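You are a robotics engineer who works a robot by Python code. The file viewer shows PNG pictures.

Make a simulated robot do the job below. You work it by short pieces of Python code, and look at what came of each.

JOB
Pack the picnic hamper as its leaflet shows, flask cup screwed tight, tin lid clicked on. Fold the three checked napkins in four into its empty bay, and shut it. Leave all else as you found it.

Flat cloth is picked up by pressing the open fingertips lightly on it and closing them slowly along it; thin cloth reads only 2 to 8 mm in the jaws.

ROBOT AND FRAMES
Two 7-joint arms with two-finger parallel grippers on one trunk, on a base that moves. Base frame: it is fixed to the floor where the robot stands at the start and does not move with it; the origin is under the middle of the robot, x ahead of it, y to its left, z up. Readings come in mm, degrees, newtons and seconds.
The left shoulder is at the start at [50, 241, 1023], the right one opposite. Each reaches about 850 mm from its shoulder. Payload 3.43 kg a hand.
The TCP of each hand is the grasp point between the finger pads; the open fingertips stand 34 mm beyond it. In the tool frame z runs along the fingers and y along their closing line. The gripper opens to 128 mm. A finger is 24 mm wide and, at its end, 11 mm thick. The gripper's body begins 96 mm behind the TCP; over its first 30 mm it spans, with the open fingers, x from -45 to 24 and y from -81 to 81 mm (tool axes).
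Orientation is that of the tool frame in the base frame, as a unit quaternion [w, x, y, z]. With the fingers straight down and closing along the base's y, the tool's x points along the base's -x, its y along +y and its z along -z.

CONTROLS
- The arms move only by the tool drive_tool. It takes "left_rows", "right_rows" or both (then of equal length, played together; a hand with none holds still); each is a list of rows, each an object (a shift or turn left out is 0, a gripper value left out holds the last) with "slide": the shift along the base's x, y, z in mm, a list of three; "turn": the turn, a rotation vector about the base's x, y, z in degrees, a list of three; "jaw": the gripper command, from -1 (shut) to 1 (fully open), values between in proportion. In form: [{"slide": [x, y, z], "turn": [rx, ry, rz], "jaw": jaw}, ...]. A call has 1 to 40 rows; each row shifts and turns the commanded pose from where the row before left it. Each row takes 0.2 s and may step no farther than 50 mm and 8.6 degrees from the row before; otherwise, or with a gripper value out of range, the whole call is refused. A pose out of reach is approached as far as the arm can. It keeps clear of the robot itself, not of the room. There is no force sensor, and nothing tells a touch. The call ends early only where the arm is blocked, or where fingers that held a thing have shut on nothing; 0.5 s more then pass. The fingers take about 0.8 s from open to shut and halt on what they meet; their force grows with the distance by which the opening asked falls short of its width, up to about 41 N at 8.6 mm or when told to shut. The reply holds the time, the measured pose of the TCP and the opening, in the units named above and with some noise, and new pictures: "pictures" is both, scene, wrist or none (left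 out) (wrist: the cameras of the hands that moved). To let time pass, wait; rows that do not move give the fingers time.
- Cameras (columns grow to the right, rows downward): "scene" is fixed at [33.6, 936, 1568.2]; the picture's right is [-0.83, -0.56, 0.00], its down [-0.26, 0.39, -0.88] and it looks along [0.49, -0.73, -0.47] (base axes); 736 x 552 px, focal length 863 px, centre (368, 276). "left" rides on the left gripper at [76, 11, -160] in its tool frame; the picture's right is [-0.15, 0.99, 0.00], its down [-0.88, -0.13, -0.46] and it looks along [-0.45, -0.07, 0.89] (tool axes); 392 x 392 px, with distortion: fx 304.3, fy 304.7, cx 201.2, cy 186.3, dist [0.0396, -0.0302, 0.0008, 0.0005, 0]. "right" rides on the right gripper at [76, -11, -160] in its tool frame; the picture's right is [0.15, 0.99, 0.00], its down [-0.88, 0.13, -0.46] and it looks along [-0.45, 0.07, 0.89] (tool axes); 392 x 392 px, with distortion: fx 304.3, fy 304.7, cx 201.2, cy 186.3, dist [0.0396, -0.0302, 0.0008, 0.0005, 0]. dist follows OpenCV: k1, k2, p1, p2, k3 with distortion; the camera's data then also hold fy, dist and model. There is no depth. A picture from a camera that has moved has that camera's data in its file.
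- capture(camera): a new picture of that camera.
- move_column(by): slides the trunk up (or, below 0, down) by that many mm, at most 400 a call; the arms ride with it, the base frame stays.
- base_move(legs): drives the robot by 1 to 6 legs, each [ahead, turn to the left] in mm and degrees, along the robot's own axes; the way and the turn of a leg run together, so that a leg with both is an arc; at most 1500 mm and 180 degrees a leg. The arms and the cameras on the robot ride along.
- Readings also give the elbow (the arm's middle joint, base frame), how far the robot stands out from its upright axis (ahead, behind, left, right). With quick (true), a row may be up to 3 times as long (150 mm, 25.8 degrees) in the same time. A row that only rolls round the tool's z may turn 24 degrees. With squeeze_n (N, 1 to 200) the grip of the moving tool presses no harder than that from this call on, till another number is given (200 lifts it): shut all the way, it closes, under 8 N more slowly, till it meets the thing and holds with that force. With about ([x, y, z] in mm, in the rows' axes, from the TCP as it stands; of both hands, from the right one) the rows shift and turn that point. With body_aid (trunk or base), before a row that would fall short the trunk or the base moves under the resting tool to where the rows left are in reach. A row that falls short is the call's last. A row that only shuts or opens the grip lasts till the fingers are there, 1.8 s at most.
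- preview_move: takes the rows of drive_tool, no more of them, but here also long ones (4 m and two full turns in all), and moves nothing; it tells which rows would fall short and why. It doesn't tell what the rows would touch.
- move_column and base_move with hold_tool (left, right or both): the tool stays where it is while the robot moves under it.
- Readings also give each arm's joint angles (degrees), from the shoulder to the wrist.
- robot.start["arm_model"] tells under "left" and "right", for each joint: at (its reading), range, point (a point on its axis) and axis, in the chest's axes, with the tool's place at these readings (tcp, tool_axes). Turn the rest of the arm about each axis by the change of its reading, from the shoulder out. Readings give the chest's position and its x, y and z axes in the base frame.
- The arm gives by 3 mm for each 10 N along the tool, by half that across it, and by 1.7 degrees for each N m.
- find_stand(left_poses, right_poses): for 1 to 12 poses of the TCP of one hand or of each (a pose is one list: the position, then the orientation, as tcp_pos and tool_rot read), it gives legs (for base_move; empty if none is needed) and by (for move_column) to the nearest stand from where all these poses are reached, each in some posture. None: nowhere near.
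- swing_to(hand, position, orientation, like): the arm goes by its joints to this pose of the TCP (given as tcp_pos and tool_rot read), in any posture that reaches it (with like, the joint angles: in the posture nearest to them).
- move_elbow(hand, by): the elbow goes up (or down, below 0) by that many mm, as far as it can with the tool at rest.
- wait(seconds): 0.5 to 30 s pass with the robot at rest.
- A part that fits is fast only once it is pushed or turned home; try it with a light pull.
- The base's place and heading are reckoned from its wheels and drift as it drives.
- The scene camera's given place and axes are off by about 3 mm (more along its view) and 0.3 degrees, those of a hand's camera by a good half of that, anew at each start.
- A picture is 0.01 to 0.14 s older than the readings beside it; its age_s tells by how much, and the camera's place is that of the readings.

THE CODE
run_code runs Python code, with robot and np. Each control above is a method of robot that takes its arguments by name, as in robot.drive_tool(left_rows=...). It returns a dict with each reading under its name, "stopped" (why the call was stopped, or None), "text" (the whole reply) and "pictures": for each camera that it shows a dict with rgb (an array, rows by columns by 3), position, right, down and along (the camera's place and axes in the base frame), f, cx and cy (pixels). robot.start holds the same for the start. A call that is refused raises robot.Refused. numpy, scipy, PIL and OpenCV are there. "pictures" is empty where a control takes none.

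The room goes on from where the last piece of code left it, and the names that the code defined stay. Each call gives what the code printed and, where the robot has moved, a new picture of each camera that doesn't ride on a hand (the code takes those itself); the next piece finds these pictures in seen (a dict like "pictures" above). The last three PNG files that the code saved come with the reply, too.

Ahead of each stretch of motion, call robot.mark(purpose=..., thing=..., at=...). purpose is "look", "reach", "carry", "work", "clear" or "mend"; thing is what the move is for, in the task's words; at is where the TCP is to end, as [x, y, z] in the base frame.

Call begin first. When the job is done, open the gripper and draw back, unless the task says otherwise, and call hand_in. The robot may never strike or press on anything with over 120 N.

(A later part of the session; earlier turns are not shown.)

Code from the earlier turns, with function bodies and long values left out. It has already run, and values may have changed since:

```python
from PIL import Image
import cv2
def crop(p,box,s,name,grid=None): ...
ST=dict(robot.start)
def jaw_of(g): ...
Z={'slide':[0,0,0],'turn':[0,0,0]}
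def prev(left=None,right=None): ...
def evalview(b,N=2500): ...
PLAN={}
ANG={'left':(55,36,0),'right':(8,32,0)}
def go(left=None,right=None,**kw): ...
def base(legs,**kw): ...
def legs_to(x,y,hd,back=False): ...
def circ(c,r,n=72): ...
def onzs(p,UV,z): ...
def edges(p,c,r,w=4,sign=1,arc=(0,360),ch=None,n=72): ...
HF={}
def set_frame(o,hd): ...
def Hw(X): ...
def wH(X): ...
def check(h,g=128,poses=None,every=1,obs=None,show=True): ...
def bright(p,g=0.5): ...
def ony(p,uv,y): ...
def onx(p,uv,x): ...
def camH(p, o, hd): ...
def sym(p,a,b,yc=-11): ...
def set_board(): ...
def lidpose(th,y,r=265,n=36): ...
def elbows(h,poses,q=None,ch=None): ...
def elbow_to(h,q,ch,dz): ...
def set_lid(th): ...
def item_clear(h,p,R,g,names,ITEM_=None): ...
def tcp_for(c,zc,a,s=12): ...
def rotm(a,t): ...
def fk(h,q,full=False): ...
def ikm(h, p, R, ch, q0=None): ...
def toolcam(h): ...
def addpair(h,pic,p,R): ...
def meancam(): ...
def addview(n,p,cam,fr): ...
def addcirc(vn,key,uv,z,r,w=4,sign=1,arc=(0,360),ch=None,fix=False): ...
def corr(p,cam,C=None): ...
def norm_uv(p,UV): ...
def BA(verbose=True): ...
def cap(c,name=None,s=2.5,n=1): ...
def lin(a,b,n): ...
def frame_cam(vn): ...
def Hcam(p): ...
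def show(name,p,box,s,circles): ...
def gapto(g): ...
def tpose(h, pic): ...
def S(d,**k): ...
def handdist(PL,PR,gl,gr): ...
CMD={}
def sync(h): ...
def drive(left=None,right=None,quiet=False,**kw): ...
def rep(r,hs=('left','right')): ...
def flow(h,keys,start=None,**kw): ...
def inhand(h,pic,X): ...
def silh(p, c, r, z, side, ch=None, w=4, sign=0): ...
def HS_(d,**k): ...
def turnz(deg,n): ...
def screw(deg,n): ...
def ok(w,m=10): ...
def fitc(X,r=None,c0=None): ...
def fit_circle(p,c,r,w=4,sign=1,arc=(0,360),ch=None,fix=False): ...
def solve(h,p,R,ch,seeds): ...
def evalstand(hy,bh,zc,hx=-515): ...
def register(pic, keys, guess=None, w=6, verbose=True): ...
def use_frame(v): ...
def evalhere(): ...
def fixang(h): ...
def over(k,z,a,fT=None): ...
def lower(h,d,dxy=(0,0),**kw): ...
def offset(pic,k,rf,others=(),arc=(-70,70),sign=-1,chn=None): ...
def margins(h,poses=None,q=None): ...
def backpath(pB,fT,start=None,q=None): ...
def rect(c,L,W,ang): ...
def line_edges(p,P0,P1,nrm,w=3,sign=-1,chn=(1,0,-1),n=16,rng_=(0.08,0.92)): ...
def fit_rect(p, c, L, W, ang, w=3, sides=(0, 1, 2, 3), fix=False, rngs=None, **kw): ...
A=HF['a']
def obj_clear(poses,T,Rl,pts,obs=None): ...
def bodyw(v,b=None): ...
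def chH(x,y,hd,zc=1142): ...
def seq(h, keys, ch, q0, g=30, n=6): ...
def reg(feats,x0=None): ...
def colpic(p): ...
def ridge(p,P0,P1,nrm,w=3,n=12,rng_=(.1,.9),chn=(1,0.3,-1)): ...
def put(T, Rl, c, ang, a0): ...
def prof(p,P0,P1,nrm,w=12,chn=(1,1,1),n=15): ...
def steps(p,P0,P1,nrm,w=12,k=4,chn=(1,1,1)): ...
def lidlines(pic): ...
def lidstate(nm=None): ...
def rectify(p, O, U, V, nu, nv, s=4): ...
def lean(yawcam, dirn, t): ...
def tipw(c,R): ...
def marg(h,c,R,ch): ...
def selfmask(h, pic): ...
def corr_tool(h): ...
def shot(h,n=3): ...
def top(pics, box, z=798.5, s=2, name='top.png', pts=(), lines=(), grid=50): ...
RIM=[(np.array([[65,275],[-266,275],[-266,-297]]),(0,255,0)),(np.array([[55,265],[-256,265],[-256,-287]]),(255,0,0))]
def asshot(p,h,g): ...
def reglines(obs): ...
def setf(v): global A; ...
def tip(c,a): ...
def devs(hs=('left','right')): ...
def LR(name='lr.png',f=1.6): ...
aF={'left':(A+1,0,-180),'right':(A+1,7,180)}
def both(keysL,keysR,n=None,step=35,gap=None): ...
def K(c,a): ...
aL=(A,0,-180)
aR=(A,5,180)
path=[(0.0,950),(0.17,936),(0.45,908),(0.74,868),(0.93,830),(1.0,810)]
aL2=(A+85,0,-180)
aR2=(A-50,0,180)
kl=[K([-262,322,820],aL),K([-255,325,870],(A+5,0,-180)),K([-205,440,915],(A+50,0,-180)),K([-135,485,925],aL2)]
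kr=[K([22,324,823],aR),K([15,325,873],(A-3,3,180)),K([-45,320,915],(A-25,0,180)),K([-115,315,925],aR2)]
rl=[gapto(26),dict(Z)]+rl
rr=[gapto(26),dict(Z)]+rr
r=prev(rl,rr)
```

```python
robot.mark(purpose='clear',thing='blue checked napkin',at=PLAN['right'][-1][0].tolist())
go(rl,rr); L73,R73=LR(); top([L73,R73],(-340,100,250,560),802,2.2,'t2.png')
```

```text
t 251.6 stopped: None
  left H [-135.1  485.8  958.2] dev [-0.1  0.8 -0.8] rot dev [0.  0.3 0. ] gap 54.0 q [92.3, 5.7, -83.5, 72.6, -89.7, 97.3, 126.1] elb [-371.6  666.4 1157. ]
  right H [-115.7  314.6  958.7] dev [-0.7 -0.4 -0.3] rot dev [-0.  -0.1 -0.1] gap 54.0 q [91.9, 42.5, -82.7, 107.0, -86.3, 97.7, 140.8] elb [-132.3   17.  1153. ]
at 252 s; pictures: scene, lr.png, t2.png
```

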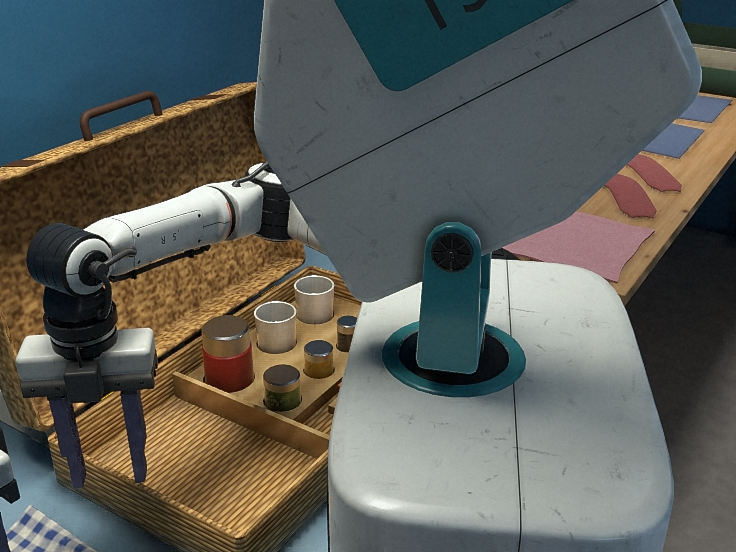

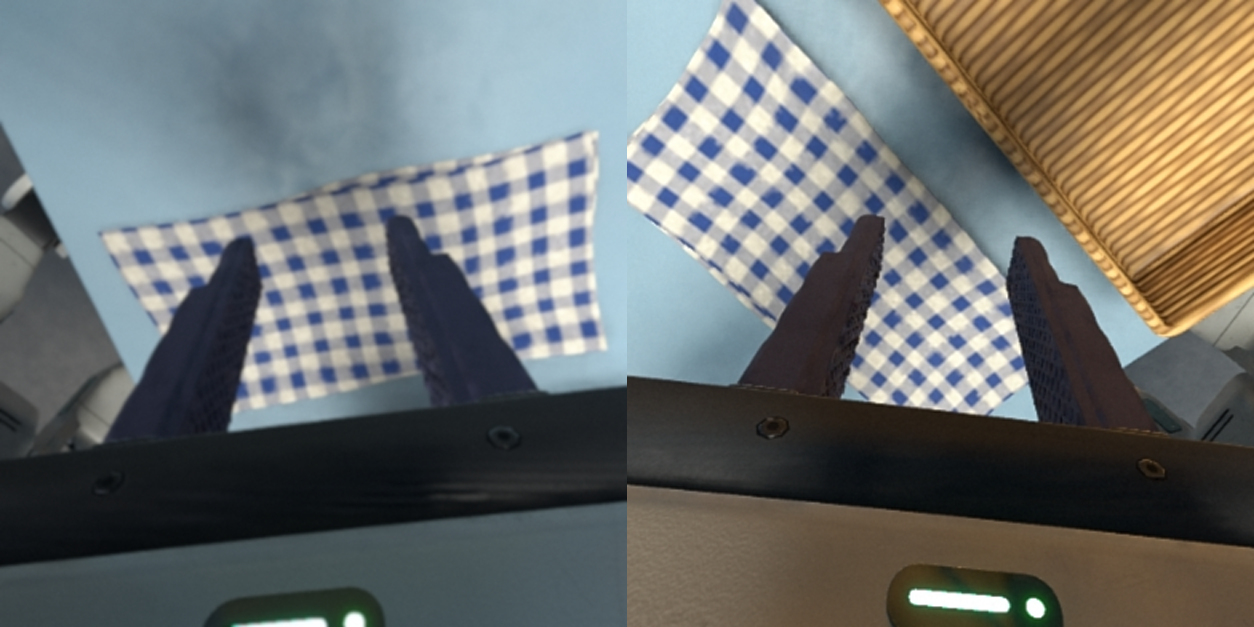

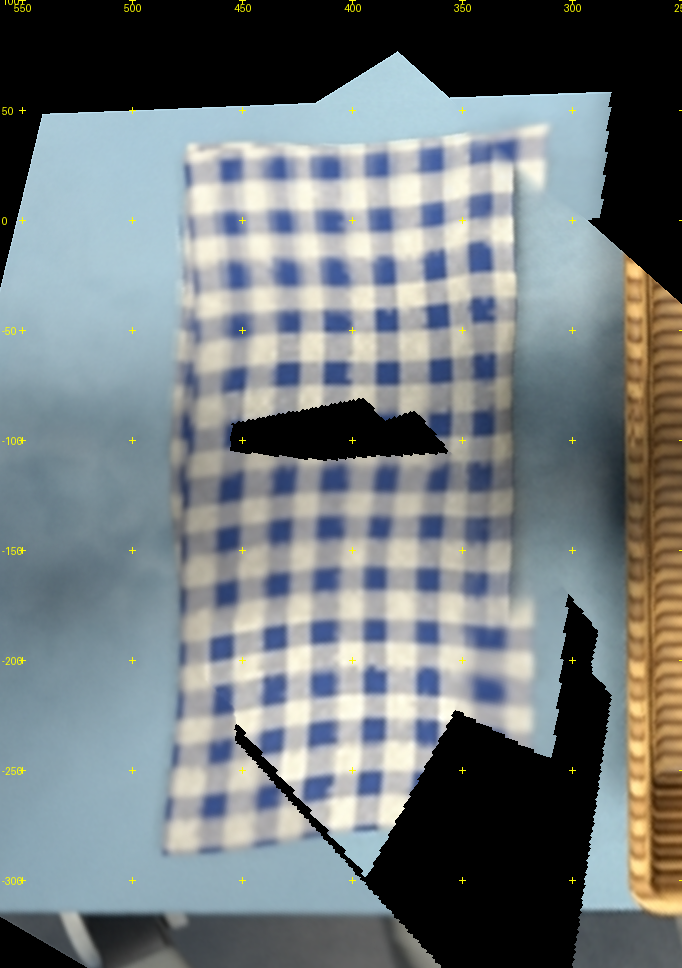

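```python
robot.mark(purpose='reach',thing='blue checked napkin',at=Hw([-118,341,838]).tolist())
r=base([[0,A-ST['robot x, y, heading'][2]]],hold_tool='both')
sync('left');sync('right');fixang('left');fixang('right'); print(ANG,wH([*ST['robot x, y, heading'][:2],0]),ST['robot x, y, heading'][2]-A)
L74,R74=LR(); top([R74],(-340,100,150,560),872,2.2,'t1.png',lines=RIM); a=top([L74],(-340,100,280,520),803,2.2,'t2.png'); b=top([R74],(-340,100,280,520),803,2.2,'t2.png'); Image.fromarray(np.hstack([np.array(a),np.array(b)])).save('t2.png')
```

```text
t 256.3 stopped: None
  left [646.2 662.7 958.4] z [0.0, -0.0, -1.0] y [1.0, -0.07, 0.0] gap 54.0 q [89.2, 45.8, -80.8, 104.9, -88.5, 98.4, 144.5] elb [473.0, 905.0, 1150.0]
  right [669.3 491.8 958.8] z [-0.0, 0.0, -1.0] y [-0.76, -0.65, 0.0] gap 54.0 q [92.1, 4.3, -84.6, 76.4, -89.2, 95.9, 122.3] elb [564.0, 212.0, 1164.0]
  base [200.3, 451.2, 1.0] chest [199.5, 450.9, 1150.0]
{'left': (np.float64(87.20947482446913), np.float64(-0.0889165782112577), np.float64(-178.93479953851593)), 'right': (np.float64(-48.85235361748727), np.float64(-0.0035274995580708117), np.float64(180.3471827838276))} [-584.3  282.     0. ] -0.47629292928395084
at 256 s; pictures: scene, lr.png, t1.png, t2.png
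```

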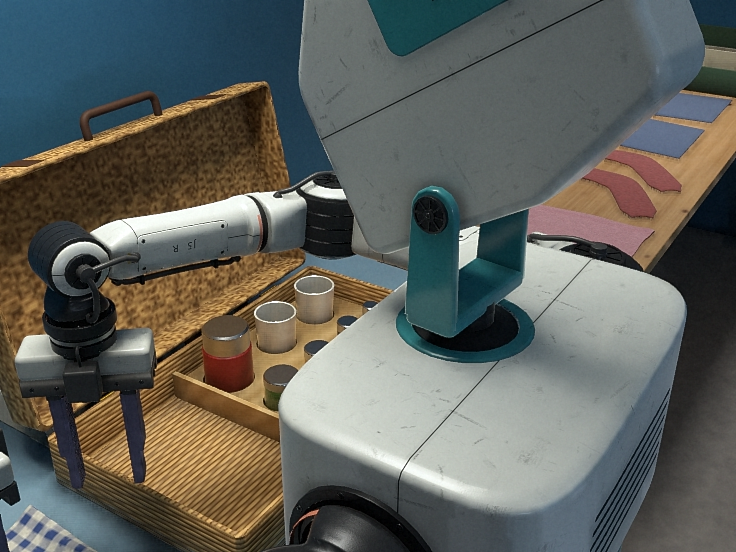

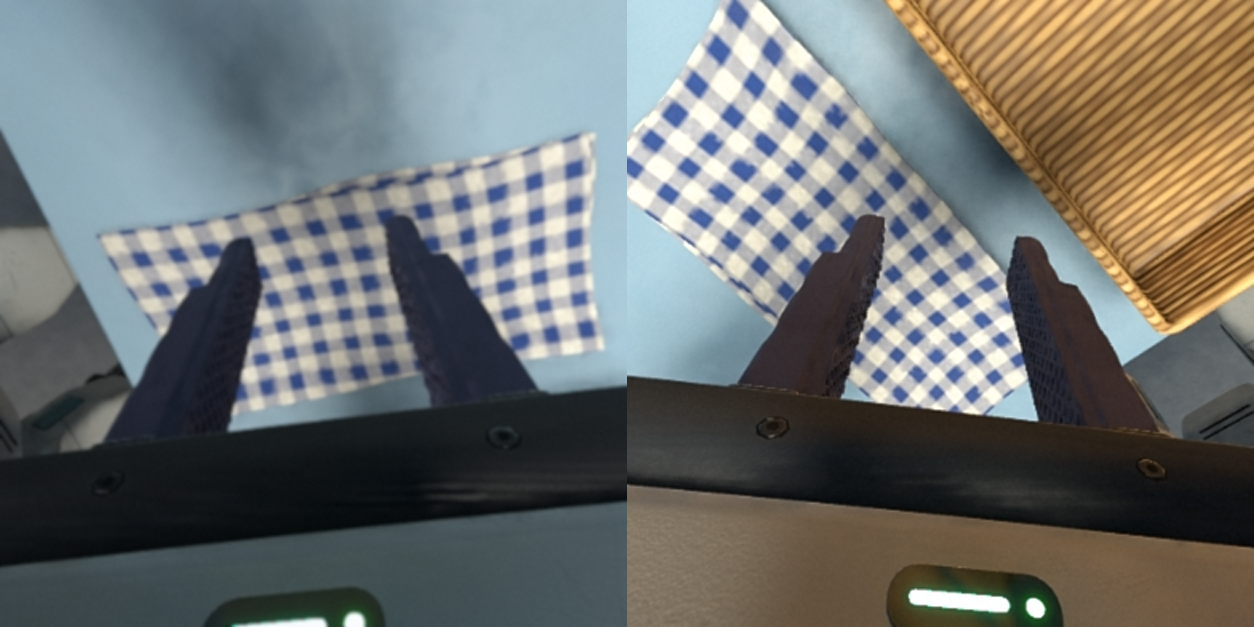

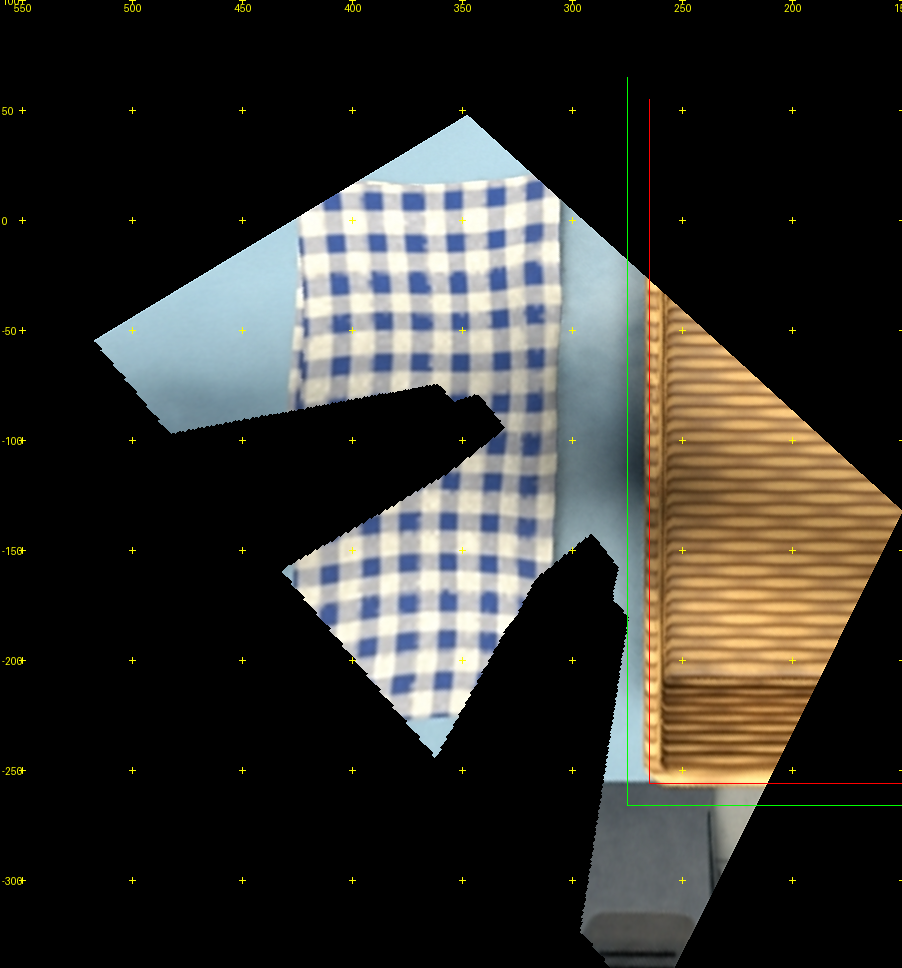

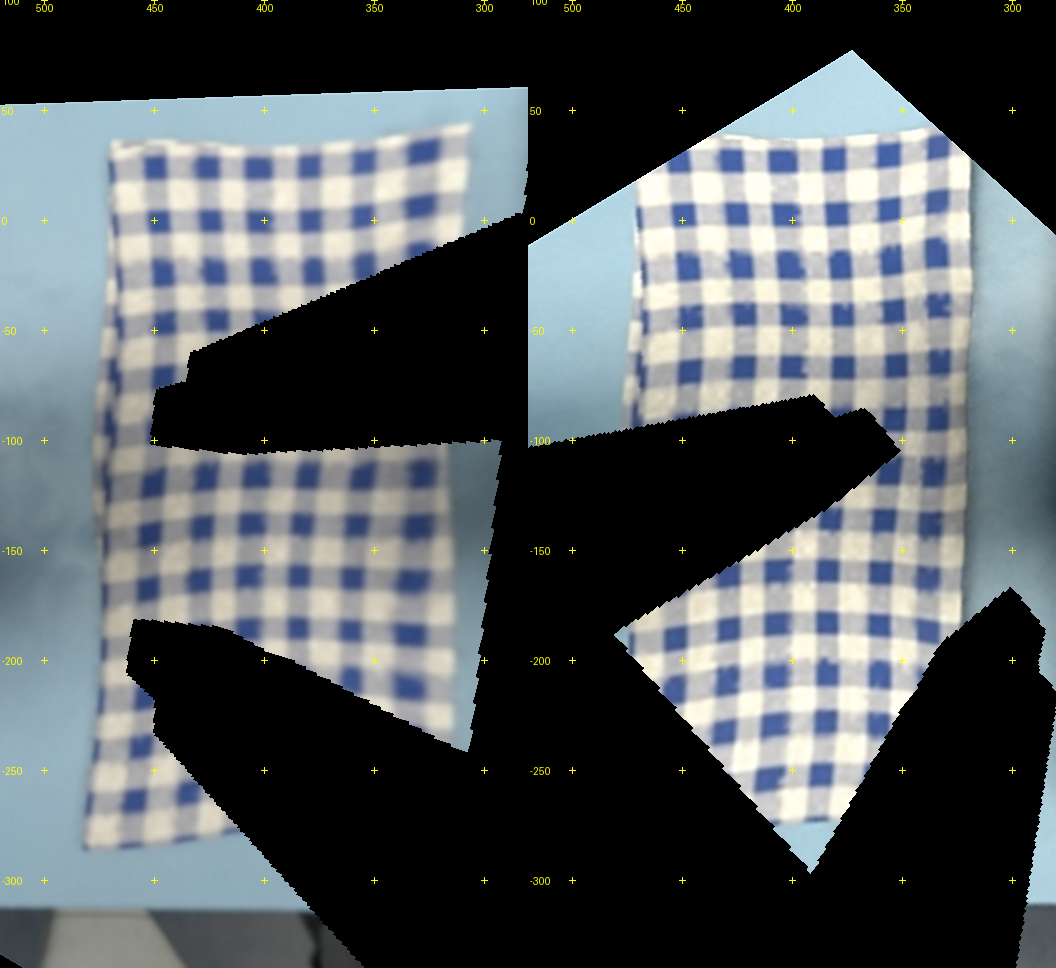

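```python
setf(reglines([((-50,262.7),1,269.3),((-240,263.3),1,269.3),((-257.3,250),0,-257),((-257.3,215),0,-257)]))
a2={'left':(A+93,0,-180),'right':(A-87,0,180)}
cL=np.array([-124.5,460,803.]);cR=np.array([-117.5,339,804.])
rl,rr=both([K(cL+[0,6,45],a2['left']),K(cL+[0,0,4],a2['left'])],[K(cR+[0,-4,45],(A-82,0,180)),K(cR+[0,0,4],a2['right'])],step=26,gap=54)
w1=check('left',54);w2=check('right',54); print(handdist(PLAN['left'],PLAN['right'],54,54),margins('left'),margins('right'))
rl+=[S([0,0,-2.5]),S([0,0,-1.5])]; rr+=[S([0,0,-2.5]),S([0,0,-1.5])]
r=prev(rl,rr)
if 'every row' in r['text']:
    go(rl,rr); d1=devs(); L75,R75=LR(); top([L75,R75],(-300,60,280,520),803,2.5,'t2.png')
```

```text
frame [790.8 177.6   1.3] [-0.   0.  -0.1  0.1]
left n 6 {'lid': (206, 5), 'table': (10, 5), 'wall': (394, 3), 'handle': (449, 3), 'board': (295, 5), 'div': (366, 5), 'back': (203, 5), 'front': (176, 5), 'insert': (380, 5), 'leftw': (157, 5), 'rightw': (704, 5)} q [ 78.1  40.4 -87.7 100.6 -99.9  86.3 153.7]
right n 6 {'lid': (125, 5), 'table': (10, 5), 'wall': (384, 1), 'handle': (276, 0), 'board': (215, 5), 'div': (202, 5), 'back': (120, 5), 'front': (91, 5), 'insert': (233, 5), 'leftw': (34, 2), 'rightw': (366, 5)} q [ 81.6   0.3 -91.9  72.  -97.4  85.6 158.7]
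[63, 53, 45, 39, 33, 29] ([19, 21, 19, 18, 18, 18], array([ 78.1,  40.4, -87.7, 100.6, -99.9,  86.3, 153.7])) ([20, 21, 23, 19, 15, 13], array([ 81.6,   0.3, -91.9,  72. , -97.4,  85.6, 158.7]))
every row is in reach
t 258.2 stopped: None
  left H [-124.7  461.4  836.3] dev [-0.2  1.4 -0.7] rot dev [ 0.2  0.1 -0.2] gap 54.0 q [78.0, 40.5, -87.0, 100.7, -99.8, 87.2, 153.4] elb [-288.7  712.1 1091. ]
  right H [-117.9  339.   838.3] dev [-0.4 -0.   0.3] rot dev [0.1 0.1 0.2] gap 53.8 q [82.0, 0.5, -91.8, 72.4, -96.9, 85.8, 158.7] elb [-229.5   60.6 1098. ]
left tip [-124.7  459.8  802.7] dev [-0.1 -0.2 -0.3] rot [ 0.1  0.1 -0.2] gap 54.0
right tip [-116.8  339.1  804.2] dev [0.7 0.1 0.2] rot [-0.   0.1  0.1] gap 53.8
at 258 s; pictures: scene, lr.png, t2.png
```

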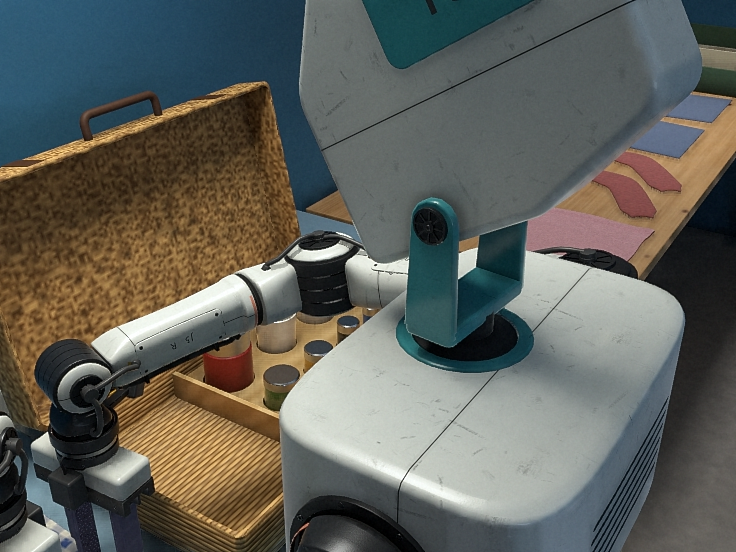

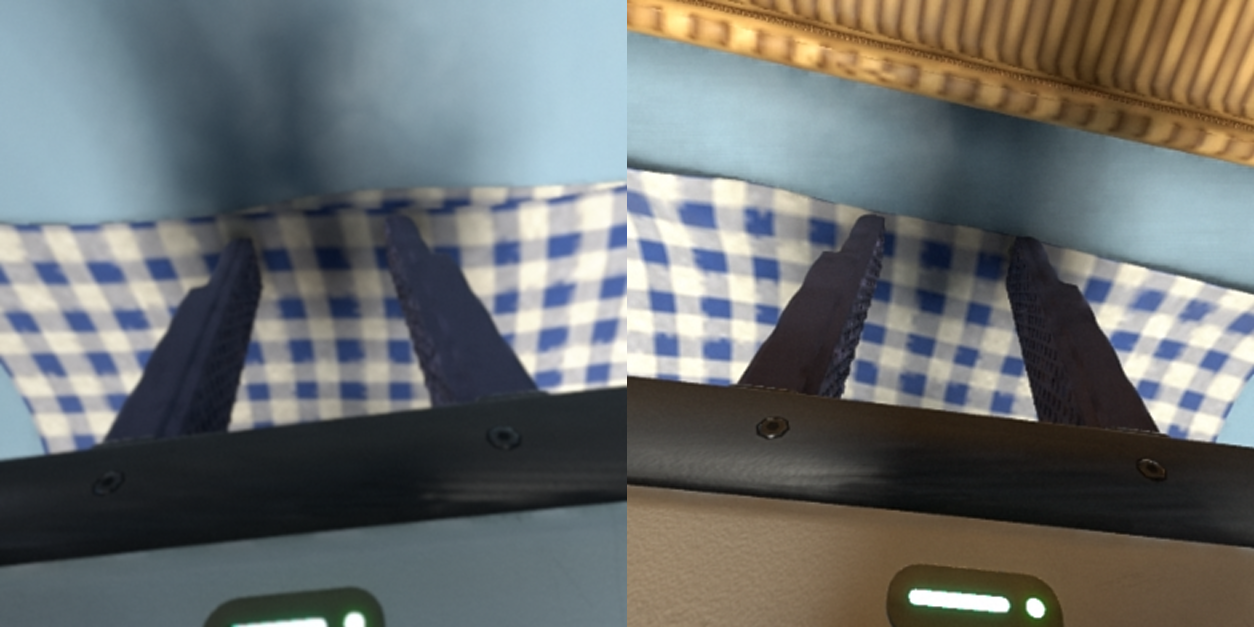

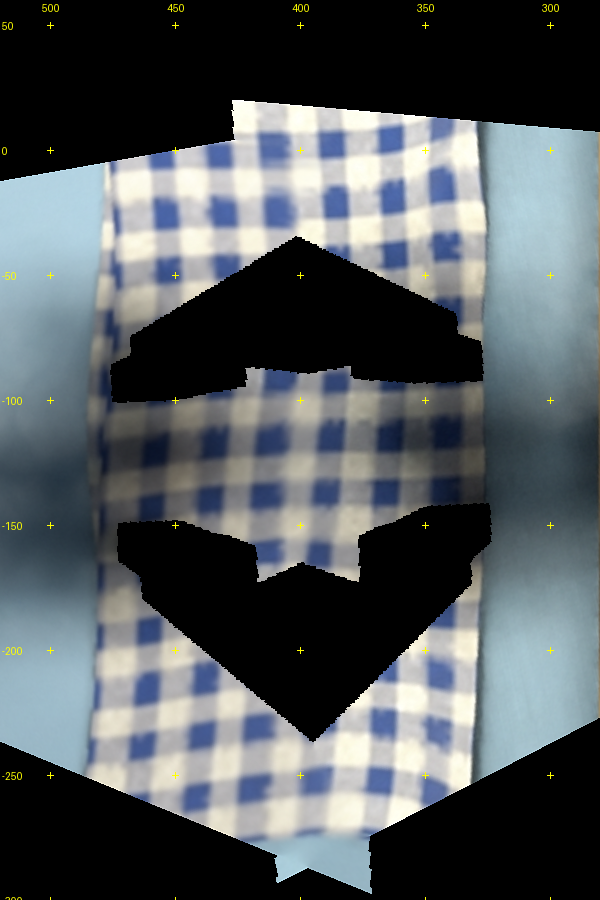

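```python
drive([S([0,0,-1.6]),S([0,0,-1.4])],[S([0,0,-2]),S([0,0,-1.7])]); d1=devs()
```

```text
t 258.9 stopped: None
  left H [-124.8  461.3  836. ] dev [-0.3  1.3  2. ] rot dev [ 0.2 -0.1 -0.2] gap 54.0 q [77.9, 40.5, -87.0, 100.7, -100.0, 87.0, 153.4] elb [-288.7  712.1 1091. ]
  right H [-118.   339.2  837.8] dev [-0.5  0.2  3.5] rot dev [ 0.2 -0.3  0.2] gap 53.8 q [82.0, 0.5, -91.9, 72.5, -97.3, 85.5, 158.9] elb [-229.5   60.6 1098. ]
left tip [-124.6  459.7  802.3] dev [-0.1 -0.3  2.3] rot [ 0.1 -0.  -0.2] gap 54.0
right tip [-116.7  339.3  803.7] dev [0.6 0.3 3.4] rot [ 0.  -0.4  0.1] gap 53.8
at 259 s; pictures: scene
```

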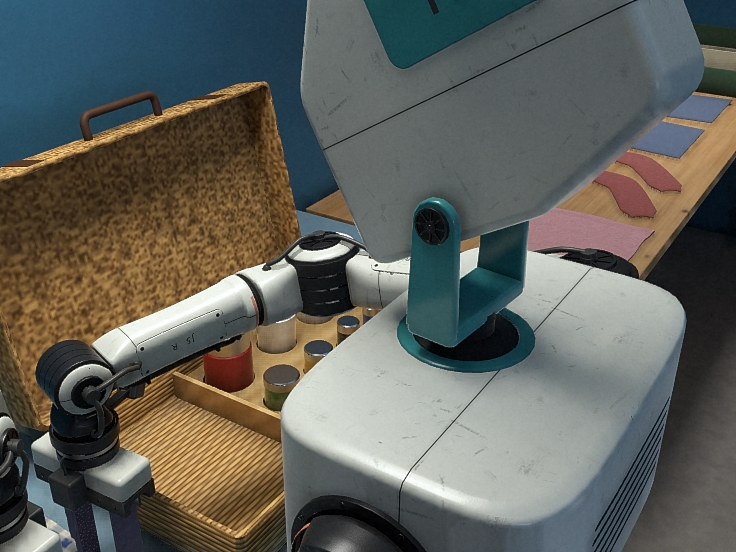

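```python
robot.mark(purpose='work',thing='blue checked napkin',at=CMD['right'][0].tolist())
cl=[gapto(g) for g in(47,40,33,26,19,13)]+[{'jaw':-1}]
drive(cl,cl); d2=devs(); L76,R76=LR(); top([L76,R76],(-300,60,280,520),803,2.5,'t2.png')
```

```text
t 271.1 stopped: None
  left H [-124.9  460.8  835.9] dev [-0.4  0.8  1.9] rot dev [0.2 0.  0.2] gap 2.0 q [77.9, 40.5, -86.9, 100.7, -100.0, 87.1, 153.8] elb [-288.7  712.1 1091. ]
  right H [-117.1  339.6  837.8] dev [0.4 0.6 3.5] rot dev [ 0.1 -0.4 -0.1] gap 8.7 q [82.0, 0.3, -91.9, 72.3, -97.4, 85.6, 159.0] elb [-229.5   61.6 1098. ]
left tip [-124.8  459.3  802.3] dev [-0.3 -0.8  2.3] rot [0.1 0.  0.1] gap 2.0
right tip [-115.8  339.8  803.8] dev [1.4 0.9 3.5] rot [-0.  -0.4 -0.1] gap 8.7
at 271 s; pictures: scene, lr.png, t2.png
```

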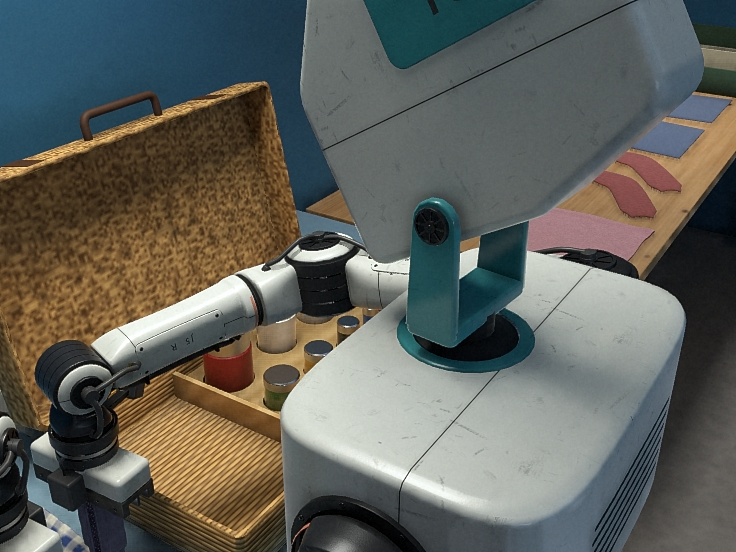

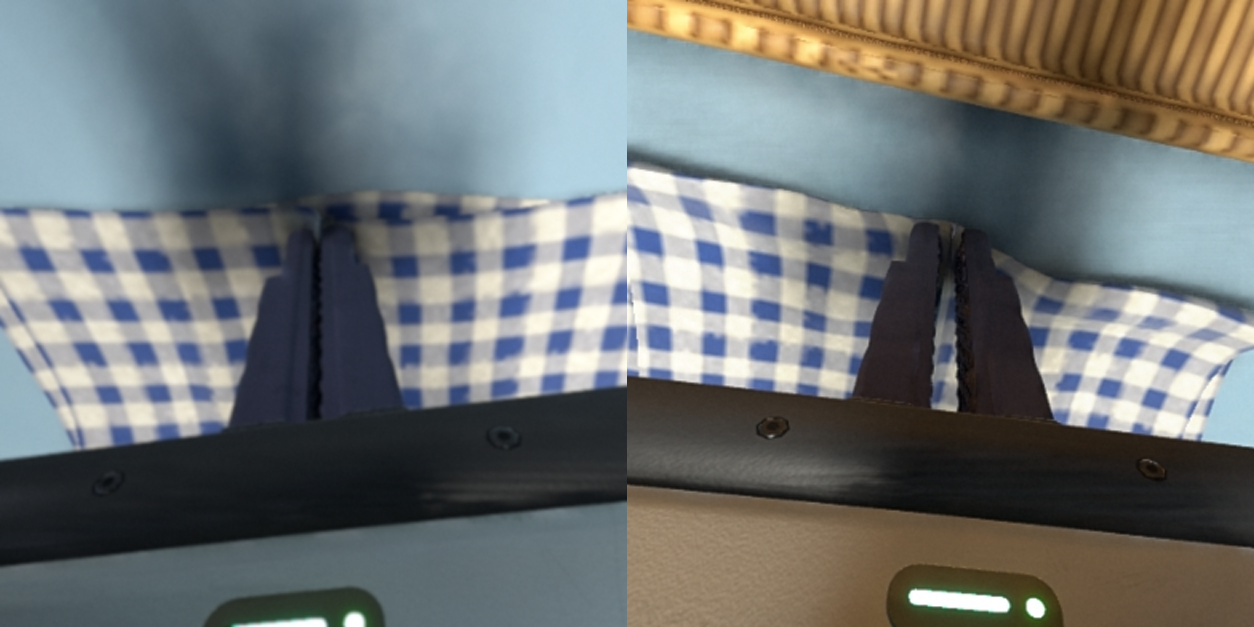

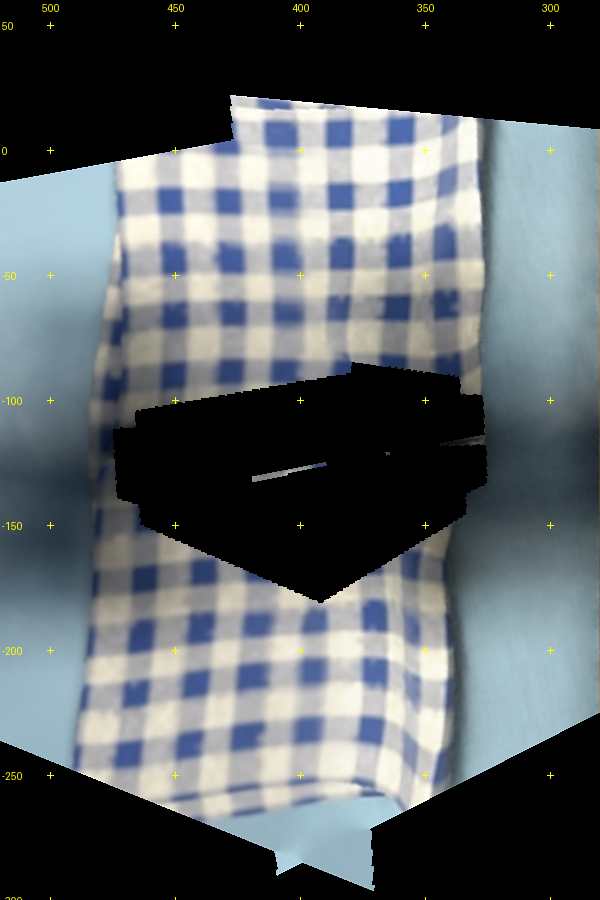

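```python
L76=shot('left',6)
a=cv2.resize(bright(L76,.55)['rgb'][100:180,130:280],None,fx=7,fy=7,interpolation=cv2.INTER_CUBIC); b=cv2.resize(bright(L75,.55)['rgb'][100:180,130:280],None,fx=7,fy=7,interpolation=cv2.INTER_CUBIC)
Image.fromarray(np.vstack([b,a])).save('z.png')
crop(L76,(0,80,392,300),3,'l76.png',grid=20)
```

```text
at 271 s; pictures: z.png, l76.png
```

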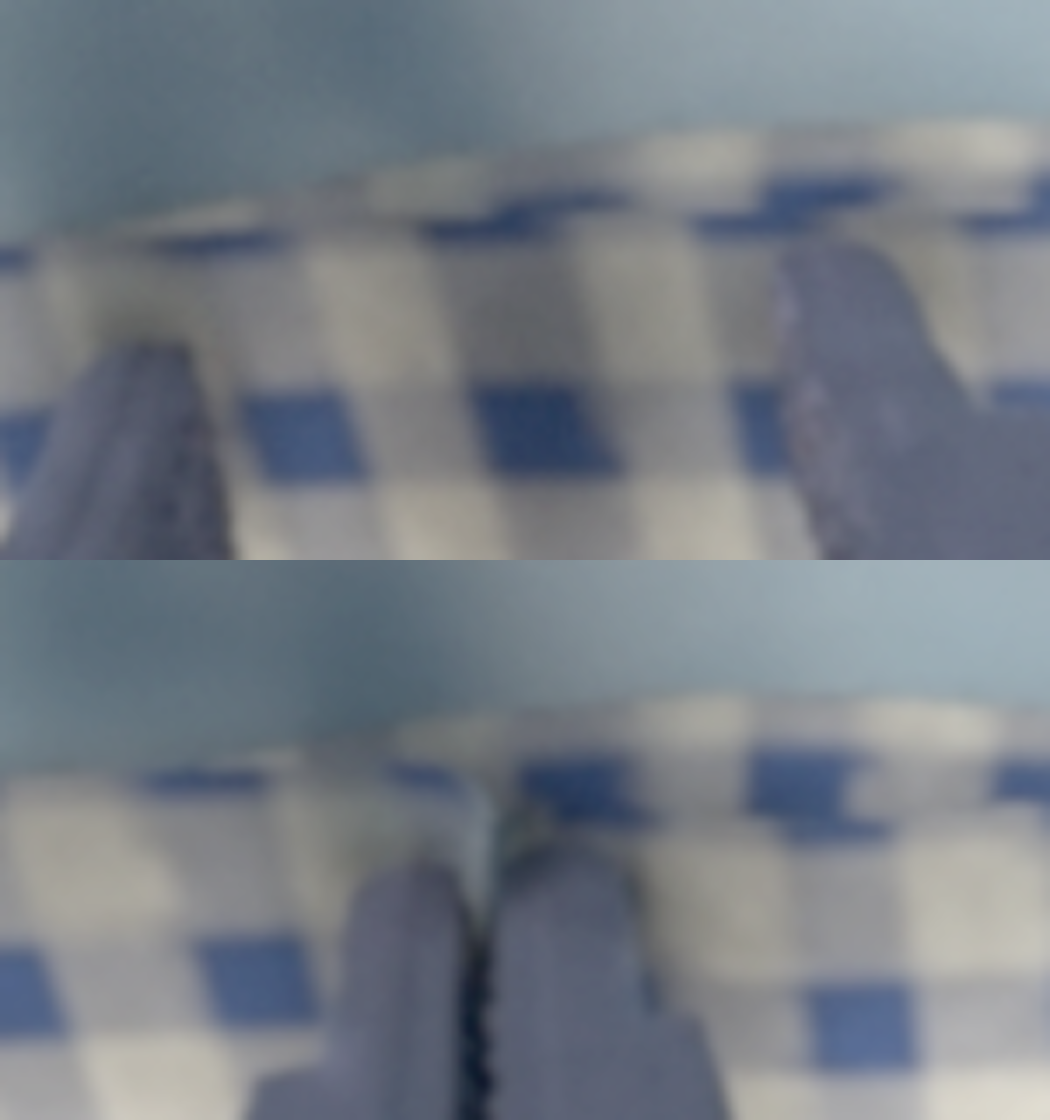

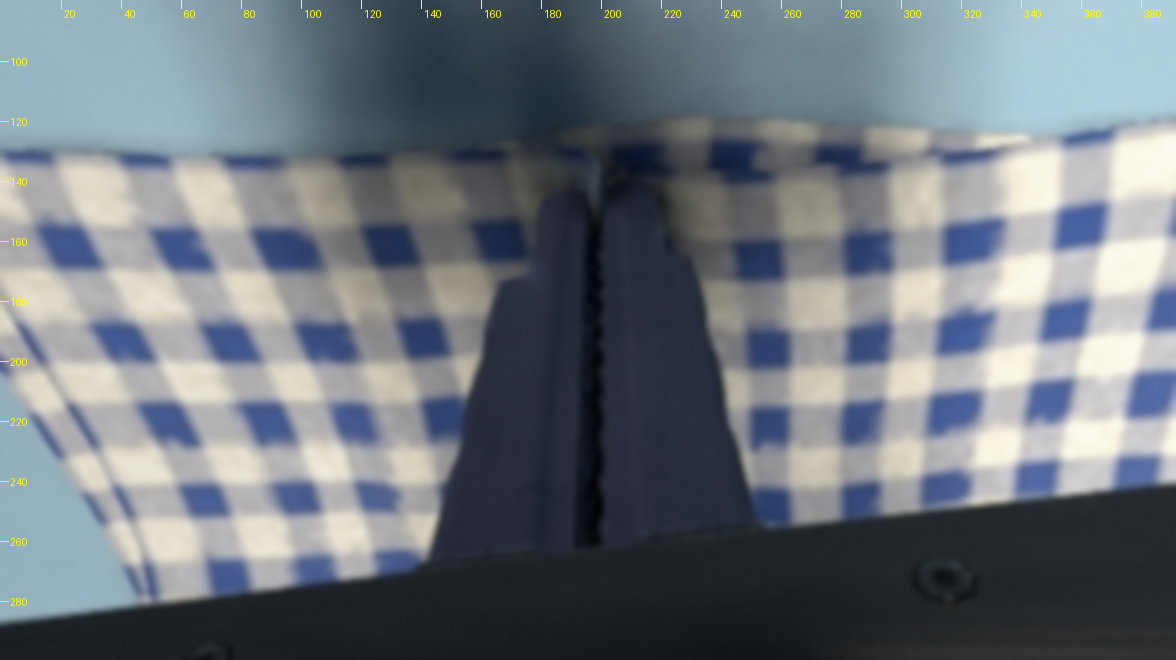

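```python
aLm=(A+93,-5,-180)   # wrist leaning outwards: the outer corner of the fingertips is lowest
robot.mark(purpose='mend',thing='blue checked napkin',at=tip([-124.5,473,803],aLm).tolist())
drive(left=[HS_([0,-2,4.5]),HS_([0,-7,1]),dict(Z)])
rows=[gapto(30)]+flow('left',[K([-124.5,462,808],(A+93,-2.5,-180)),K([-124.8,472,807],aLm)],n=3,gap=54)
go(left=rows); devs(); L77=shot('left',4); crop(bright(L77,.6),(100,80,310,220),5,'l77.png',grid=10)
p,R=CMD['left']; X=wH(np.array([[x,y,34] for y in(27,38) for x in(-12,12)]+[[x,y,34] for y in(-27,-38) for x in(-12,12)])@R.T+p); print(X.round(1))
top([dict((k,v) for k,v in L77.items() if k!='hand')],(-220,-30,420,510),802,5,'t2.png',pts=[(x,(255,0,0)) for x in X],grid=10)
```

```text
t 271.8 stopped: None
  left H [-125.   452.2  839.6] dev [-0.5  1.2  0.1] rot dev [0.2 0.  0.2] gap 2.0 q [78.2, 39.2, -86.7, 100.6, -99.8, 87.7, 154.9] elb [-283.8  706.  1091. ]
t 273.6 stopped: None
  left H [-125.9  476.3  840.7] dev [-1.   1.3 -0.2] rot dev [-0.  -0.1  0. ] gap 54.0 q [76.5, 46.2, -84.5, 102.6, -97.5, 83.6, 149.4] elb [-308.2  735.6 1090. ]
left tip [-125.7  471.8  807.2] dev [-0.9 -0.1  0.2] rot [-0.1 -0.   0. ] gap 54.0
right tip [-115.9  339.7  803.7] dev [1.3 0.6 3.4] rot [ 0.1 -0.4 -0.1] gap 8.7
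[[ -97.2  461.5  808. ]
 [ -98.5  485.4  806. ]
 [ -86.2  462.1  808. ]
 [ -87.5  485.9  806. ]
 [-151.1  458.6  808. ]
 [-152.4  482.5  806. ]
 [-162.1  458.1  808. ]
 [-163.4  481.9  806. ]]
at 274 s; pictures: scene, l77.png, t2.png
```

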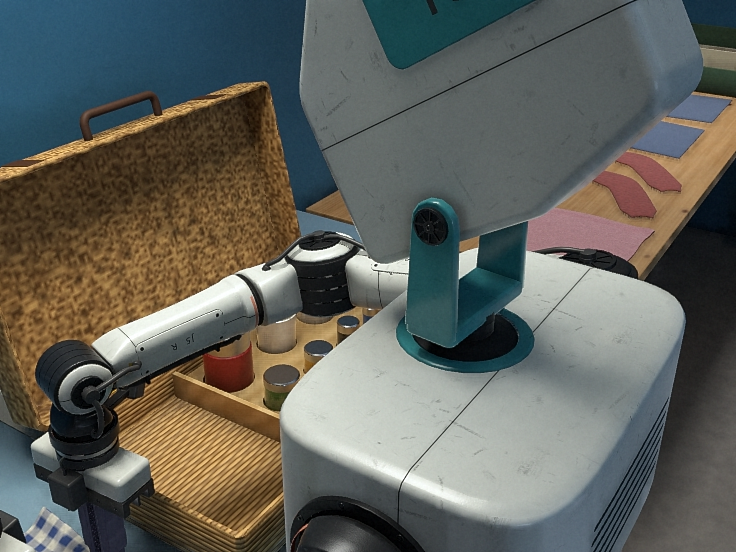

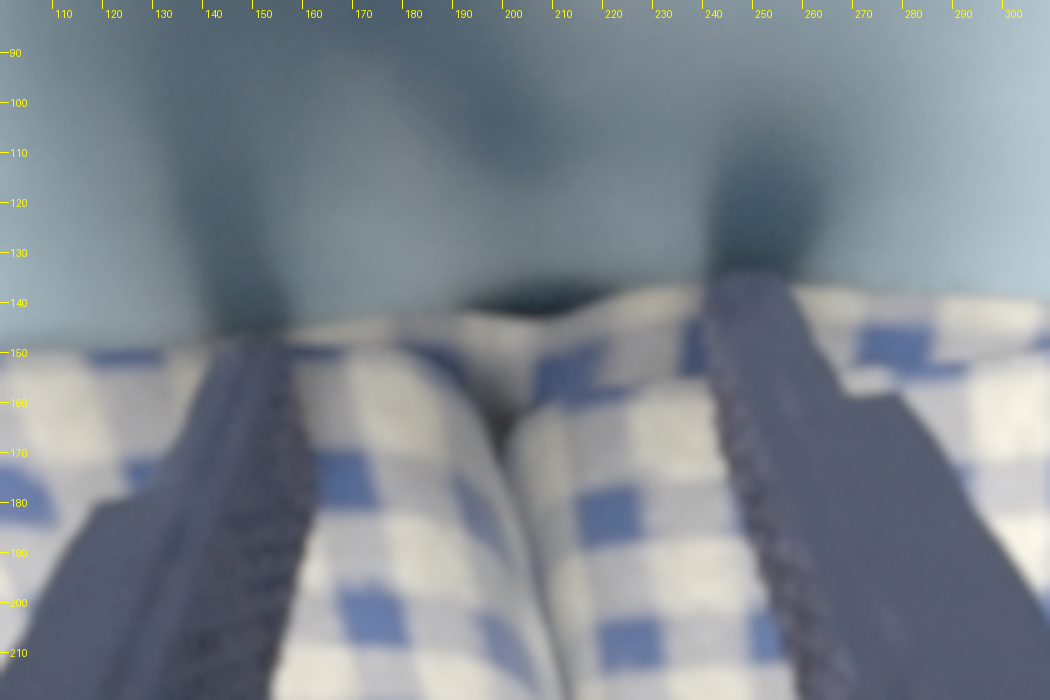

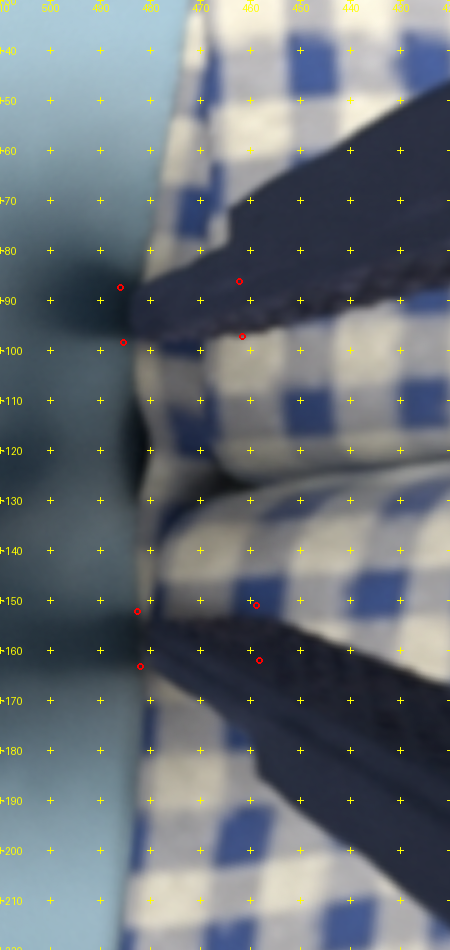

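```python
ty=(HF['R']@[0,0.4,0]).tolist()
drive(left=[dict(HS_([0.5,-1,-3.5]),turn=ty),HS_([0,0,-2.4]),HS_([0,0,-1.3])]); d=devs(('left',))
if 1.5<d['left'][2]<4.5:
    drive(left=[gapto(g) for g in(47,40,33,26,19,13)]+[{'jaw':-1}]); devs(('left',))
L78=shot('left',4); crop(bright(L78,.6),(100,80,310,220),5,'l78.png',grid=10); L78,R78=LR()
```

```text
t 274.4 stopped: None
  left H [-124.6  475.1  836.3] dev [-0.2  1.1  2.6] rot dev [ 0.2 -0.1  0.1] gap 54.0 q [76.1, 45.5, -84.7, 101.5, -97.6, 83.4, 149.1] elb [-306.2  733.5 1088. ]
left tip [-124.5  470.7  802.8] dev [-0.  -0.3  3. ] rot [ 0.  -0.   0.1] gap 54.0
t 282.2 stopped: None
  left H [-124.1  474.7  836.5] dev [0.3 0.8 2.8] rot dev [0.  0.  0.2] gap 3.6 q [76.1, 45.5, -84.6, 101.4, -97.6, 83.5, 149.1] elb [-306.2  732.5 1088. ]
left tip [-124.   470.4  803.1] dev [ 0.5 -0.6  3.3] rot [-0.  -0.   0.2] gap 3.6
at 282 s; pictures: scene, l78.png, lr.png
```

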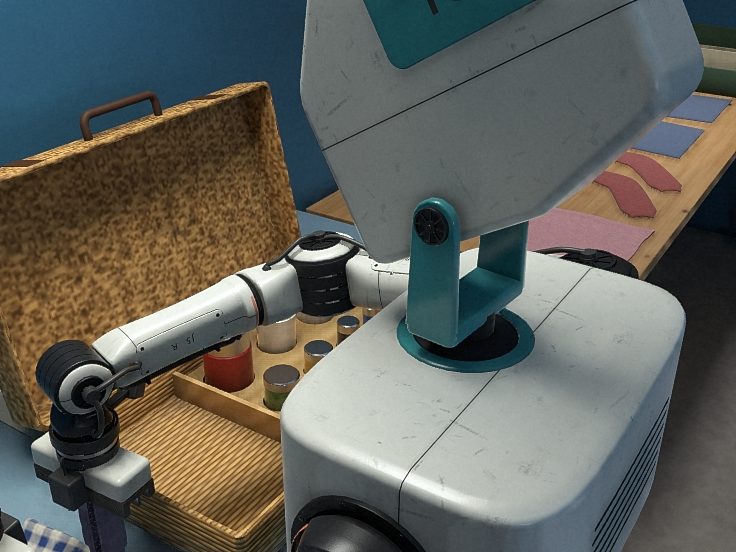

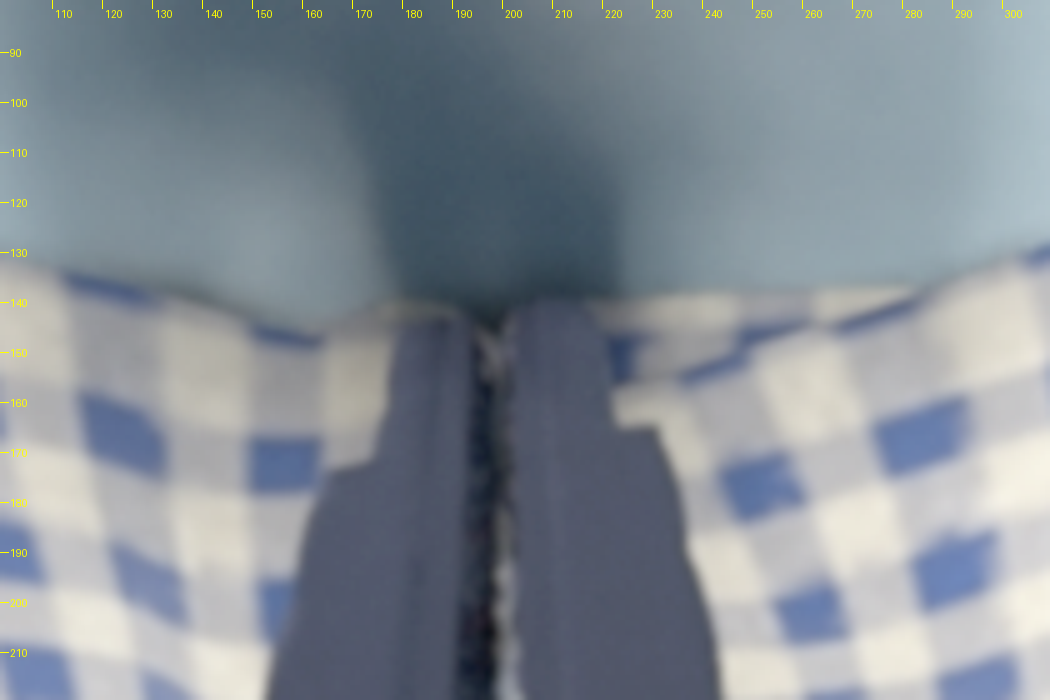

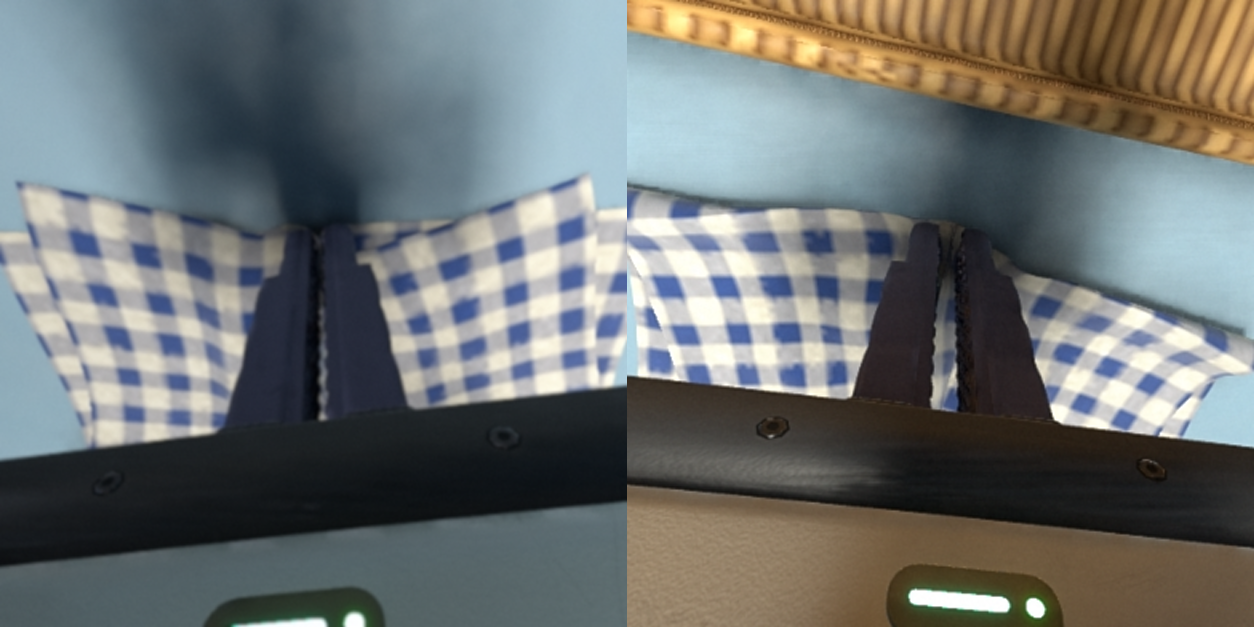

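```python
a=top([L78],(-300,60,290,530),803,2.2,'t2.png'); b=top([R78],(-300,60,290,530),803,2.2,'t2.png'); Image.fromarray(np.hstack([np.array(a),np.array(b)])).save('t2.png')
```

```text
at 282 s; pictures: t2.png
```

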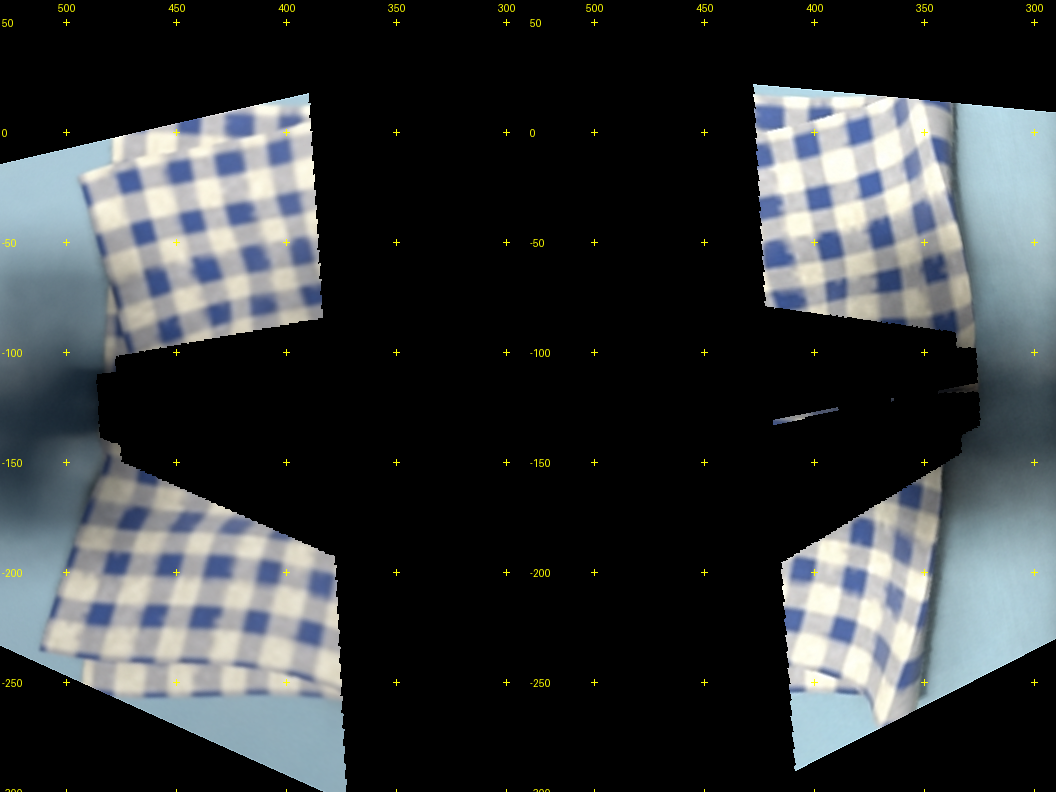

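```python
aLv=(A+93,0,-180)
robot.mark(purpose='mend',thing='blue checked napkin',at=tip([-124,451,802],aLv).tolist())
sync('left'); 
rows=[dict(HS_([0,0,2]),jaw=jaw_of(16)),dict(Z)]; p,R=CMD['left']
rows+=flow('left',[K([-124,454,805.5],aLv),K([-124,451,804],aLv)],start=(p+[0,0,2],R),n=3)+[S([0,0,-2.2]),S([0,0,-1.6])]
go(left=rows); d=devs(('left',))
if 1<d['left'][2]<4.5:
    drive(left=[gapto(g) for g in(27,38,49,60,70)]); devs(('left',))
L79,R79=LR(); a=top([L79],(-300,60,290,530),803,2.2,'t2.png'); b=top([R79],(-300,60,290,530),803,2.2,'t2.png'); Image.fromarray(np.hstack([np.array(a),np.array(b)])).save('t2.png')
```

```text
t 283.8 stopped: None
  left H [-124.7  453.7  835.8] dev [-0.7  2.7  1.6] rot dev [ 0.1 -0.2 -0. ] gap 15.7 q [77.4, 39.4, -86.4, 100.4, -100.5, 87.4, 154.4] elb [-284.8  707.1 1088. ]
left tip [-124.6  452.1  802.2] dev [-0.7  1.1  2. ] rot [-0.  -0.2 -0.1] gap 15.7
t 291.2 stopped: None
  left H [-123.7  452.   835.9] dev [0.3 1.  1.7] rot dev [ 0.2 -0.3 -0.2] gap 69.2 q [77.4, 39.1, -86.4, 100.2, -100.6, 87.5, 154.3] elb [-283.8  706.  1088. ]
left tip [-123.4  450.6  802.4] dev [ 0.4 -0.4  2.2] rot [-0.  -0.2 -0.2] gap 69.2
at 291 s; pictures: scene, lr.png, t2.png
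```

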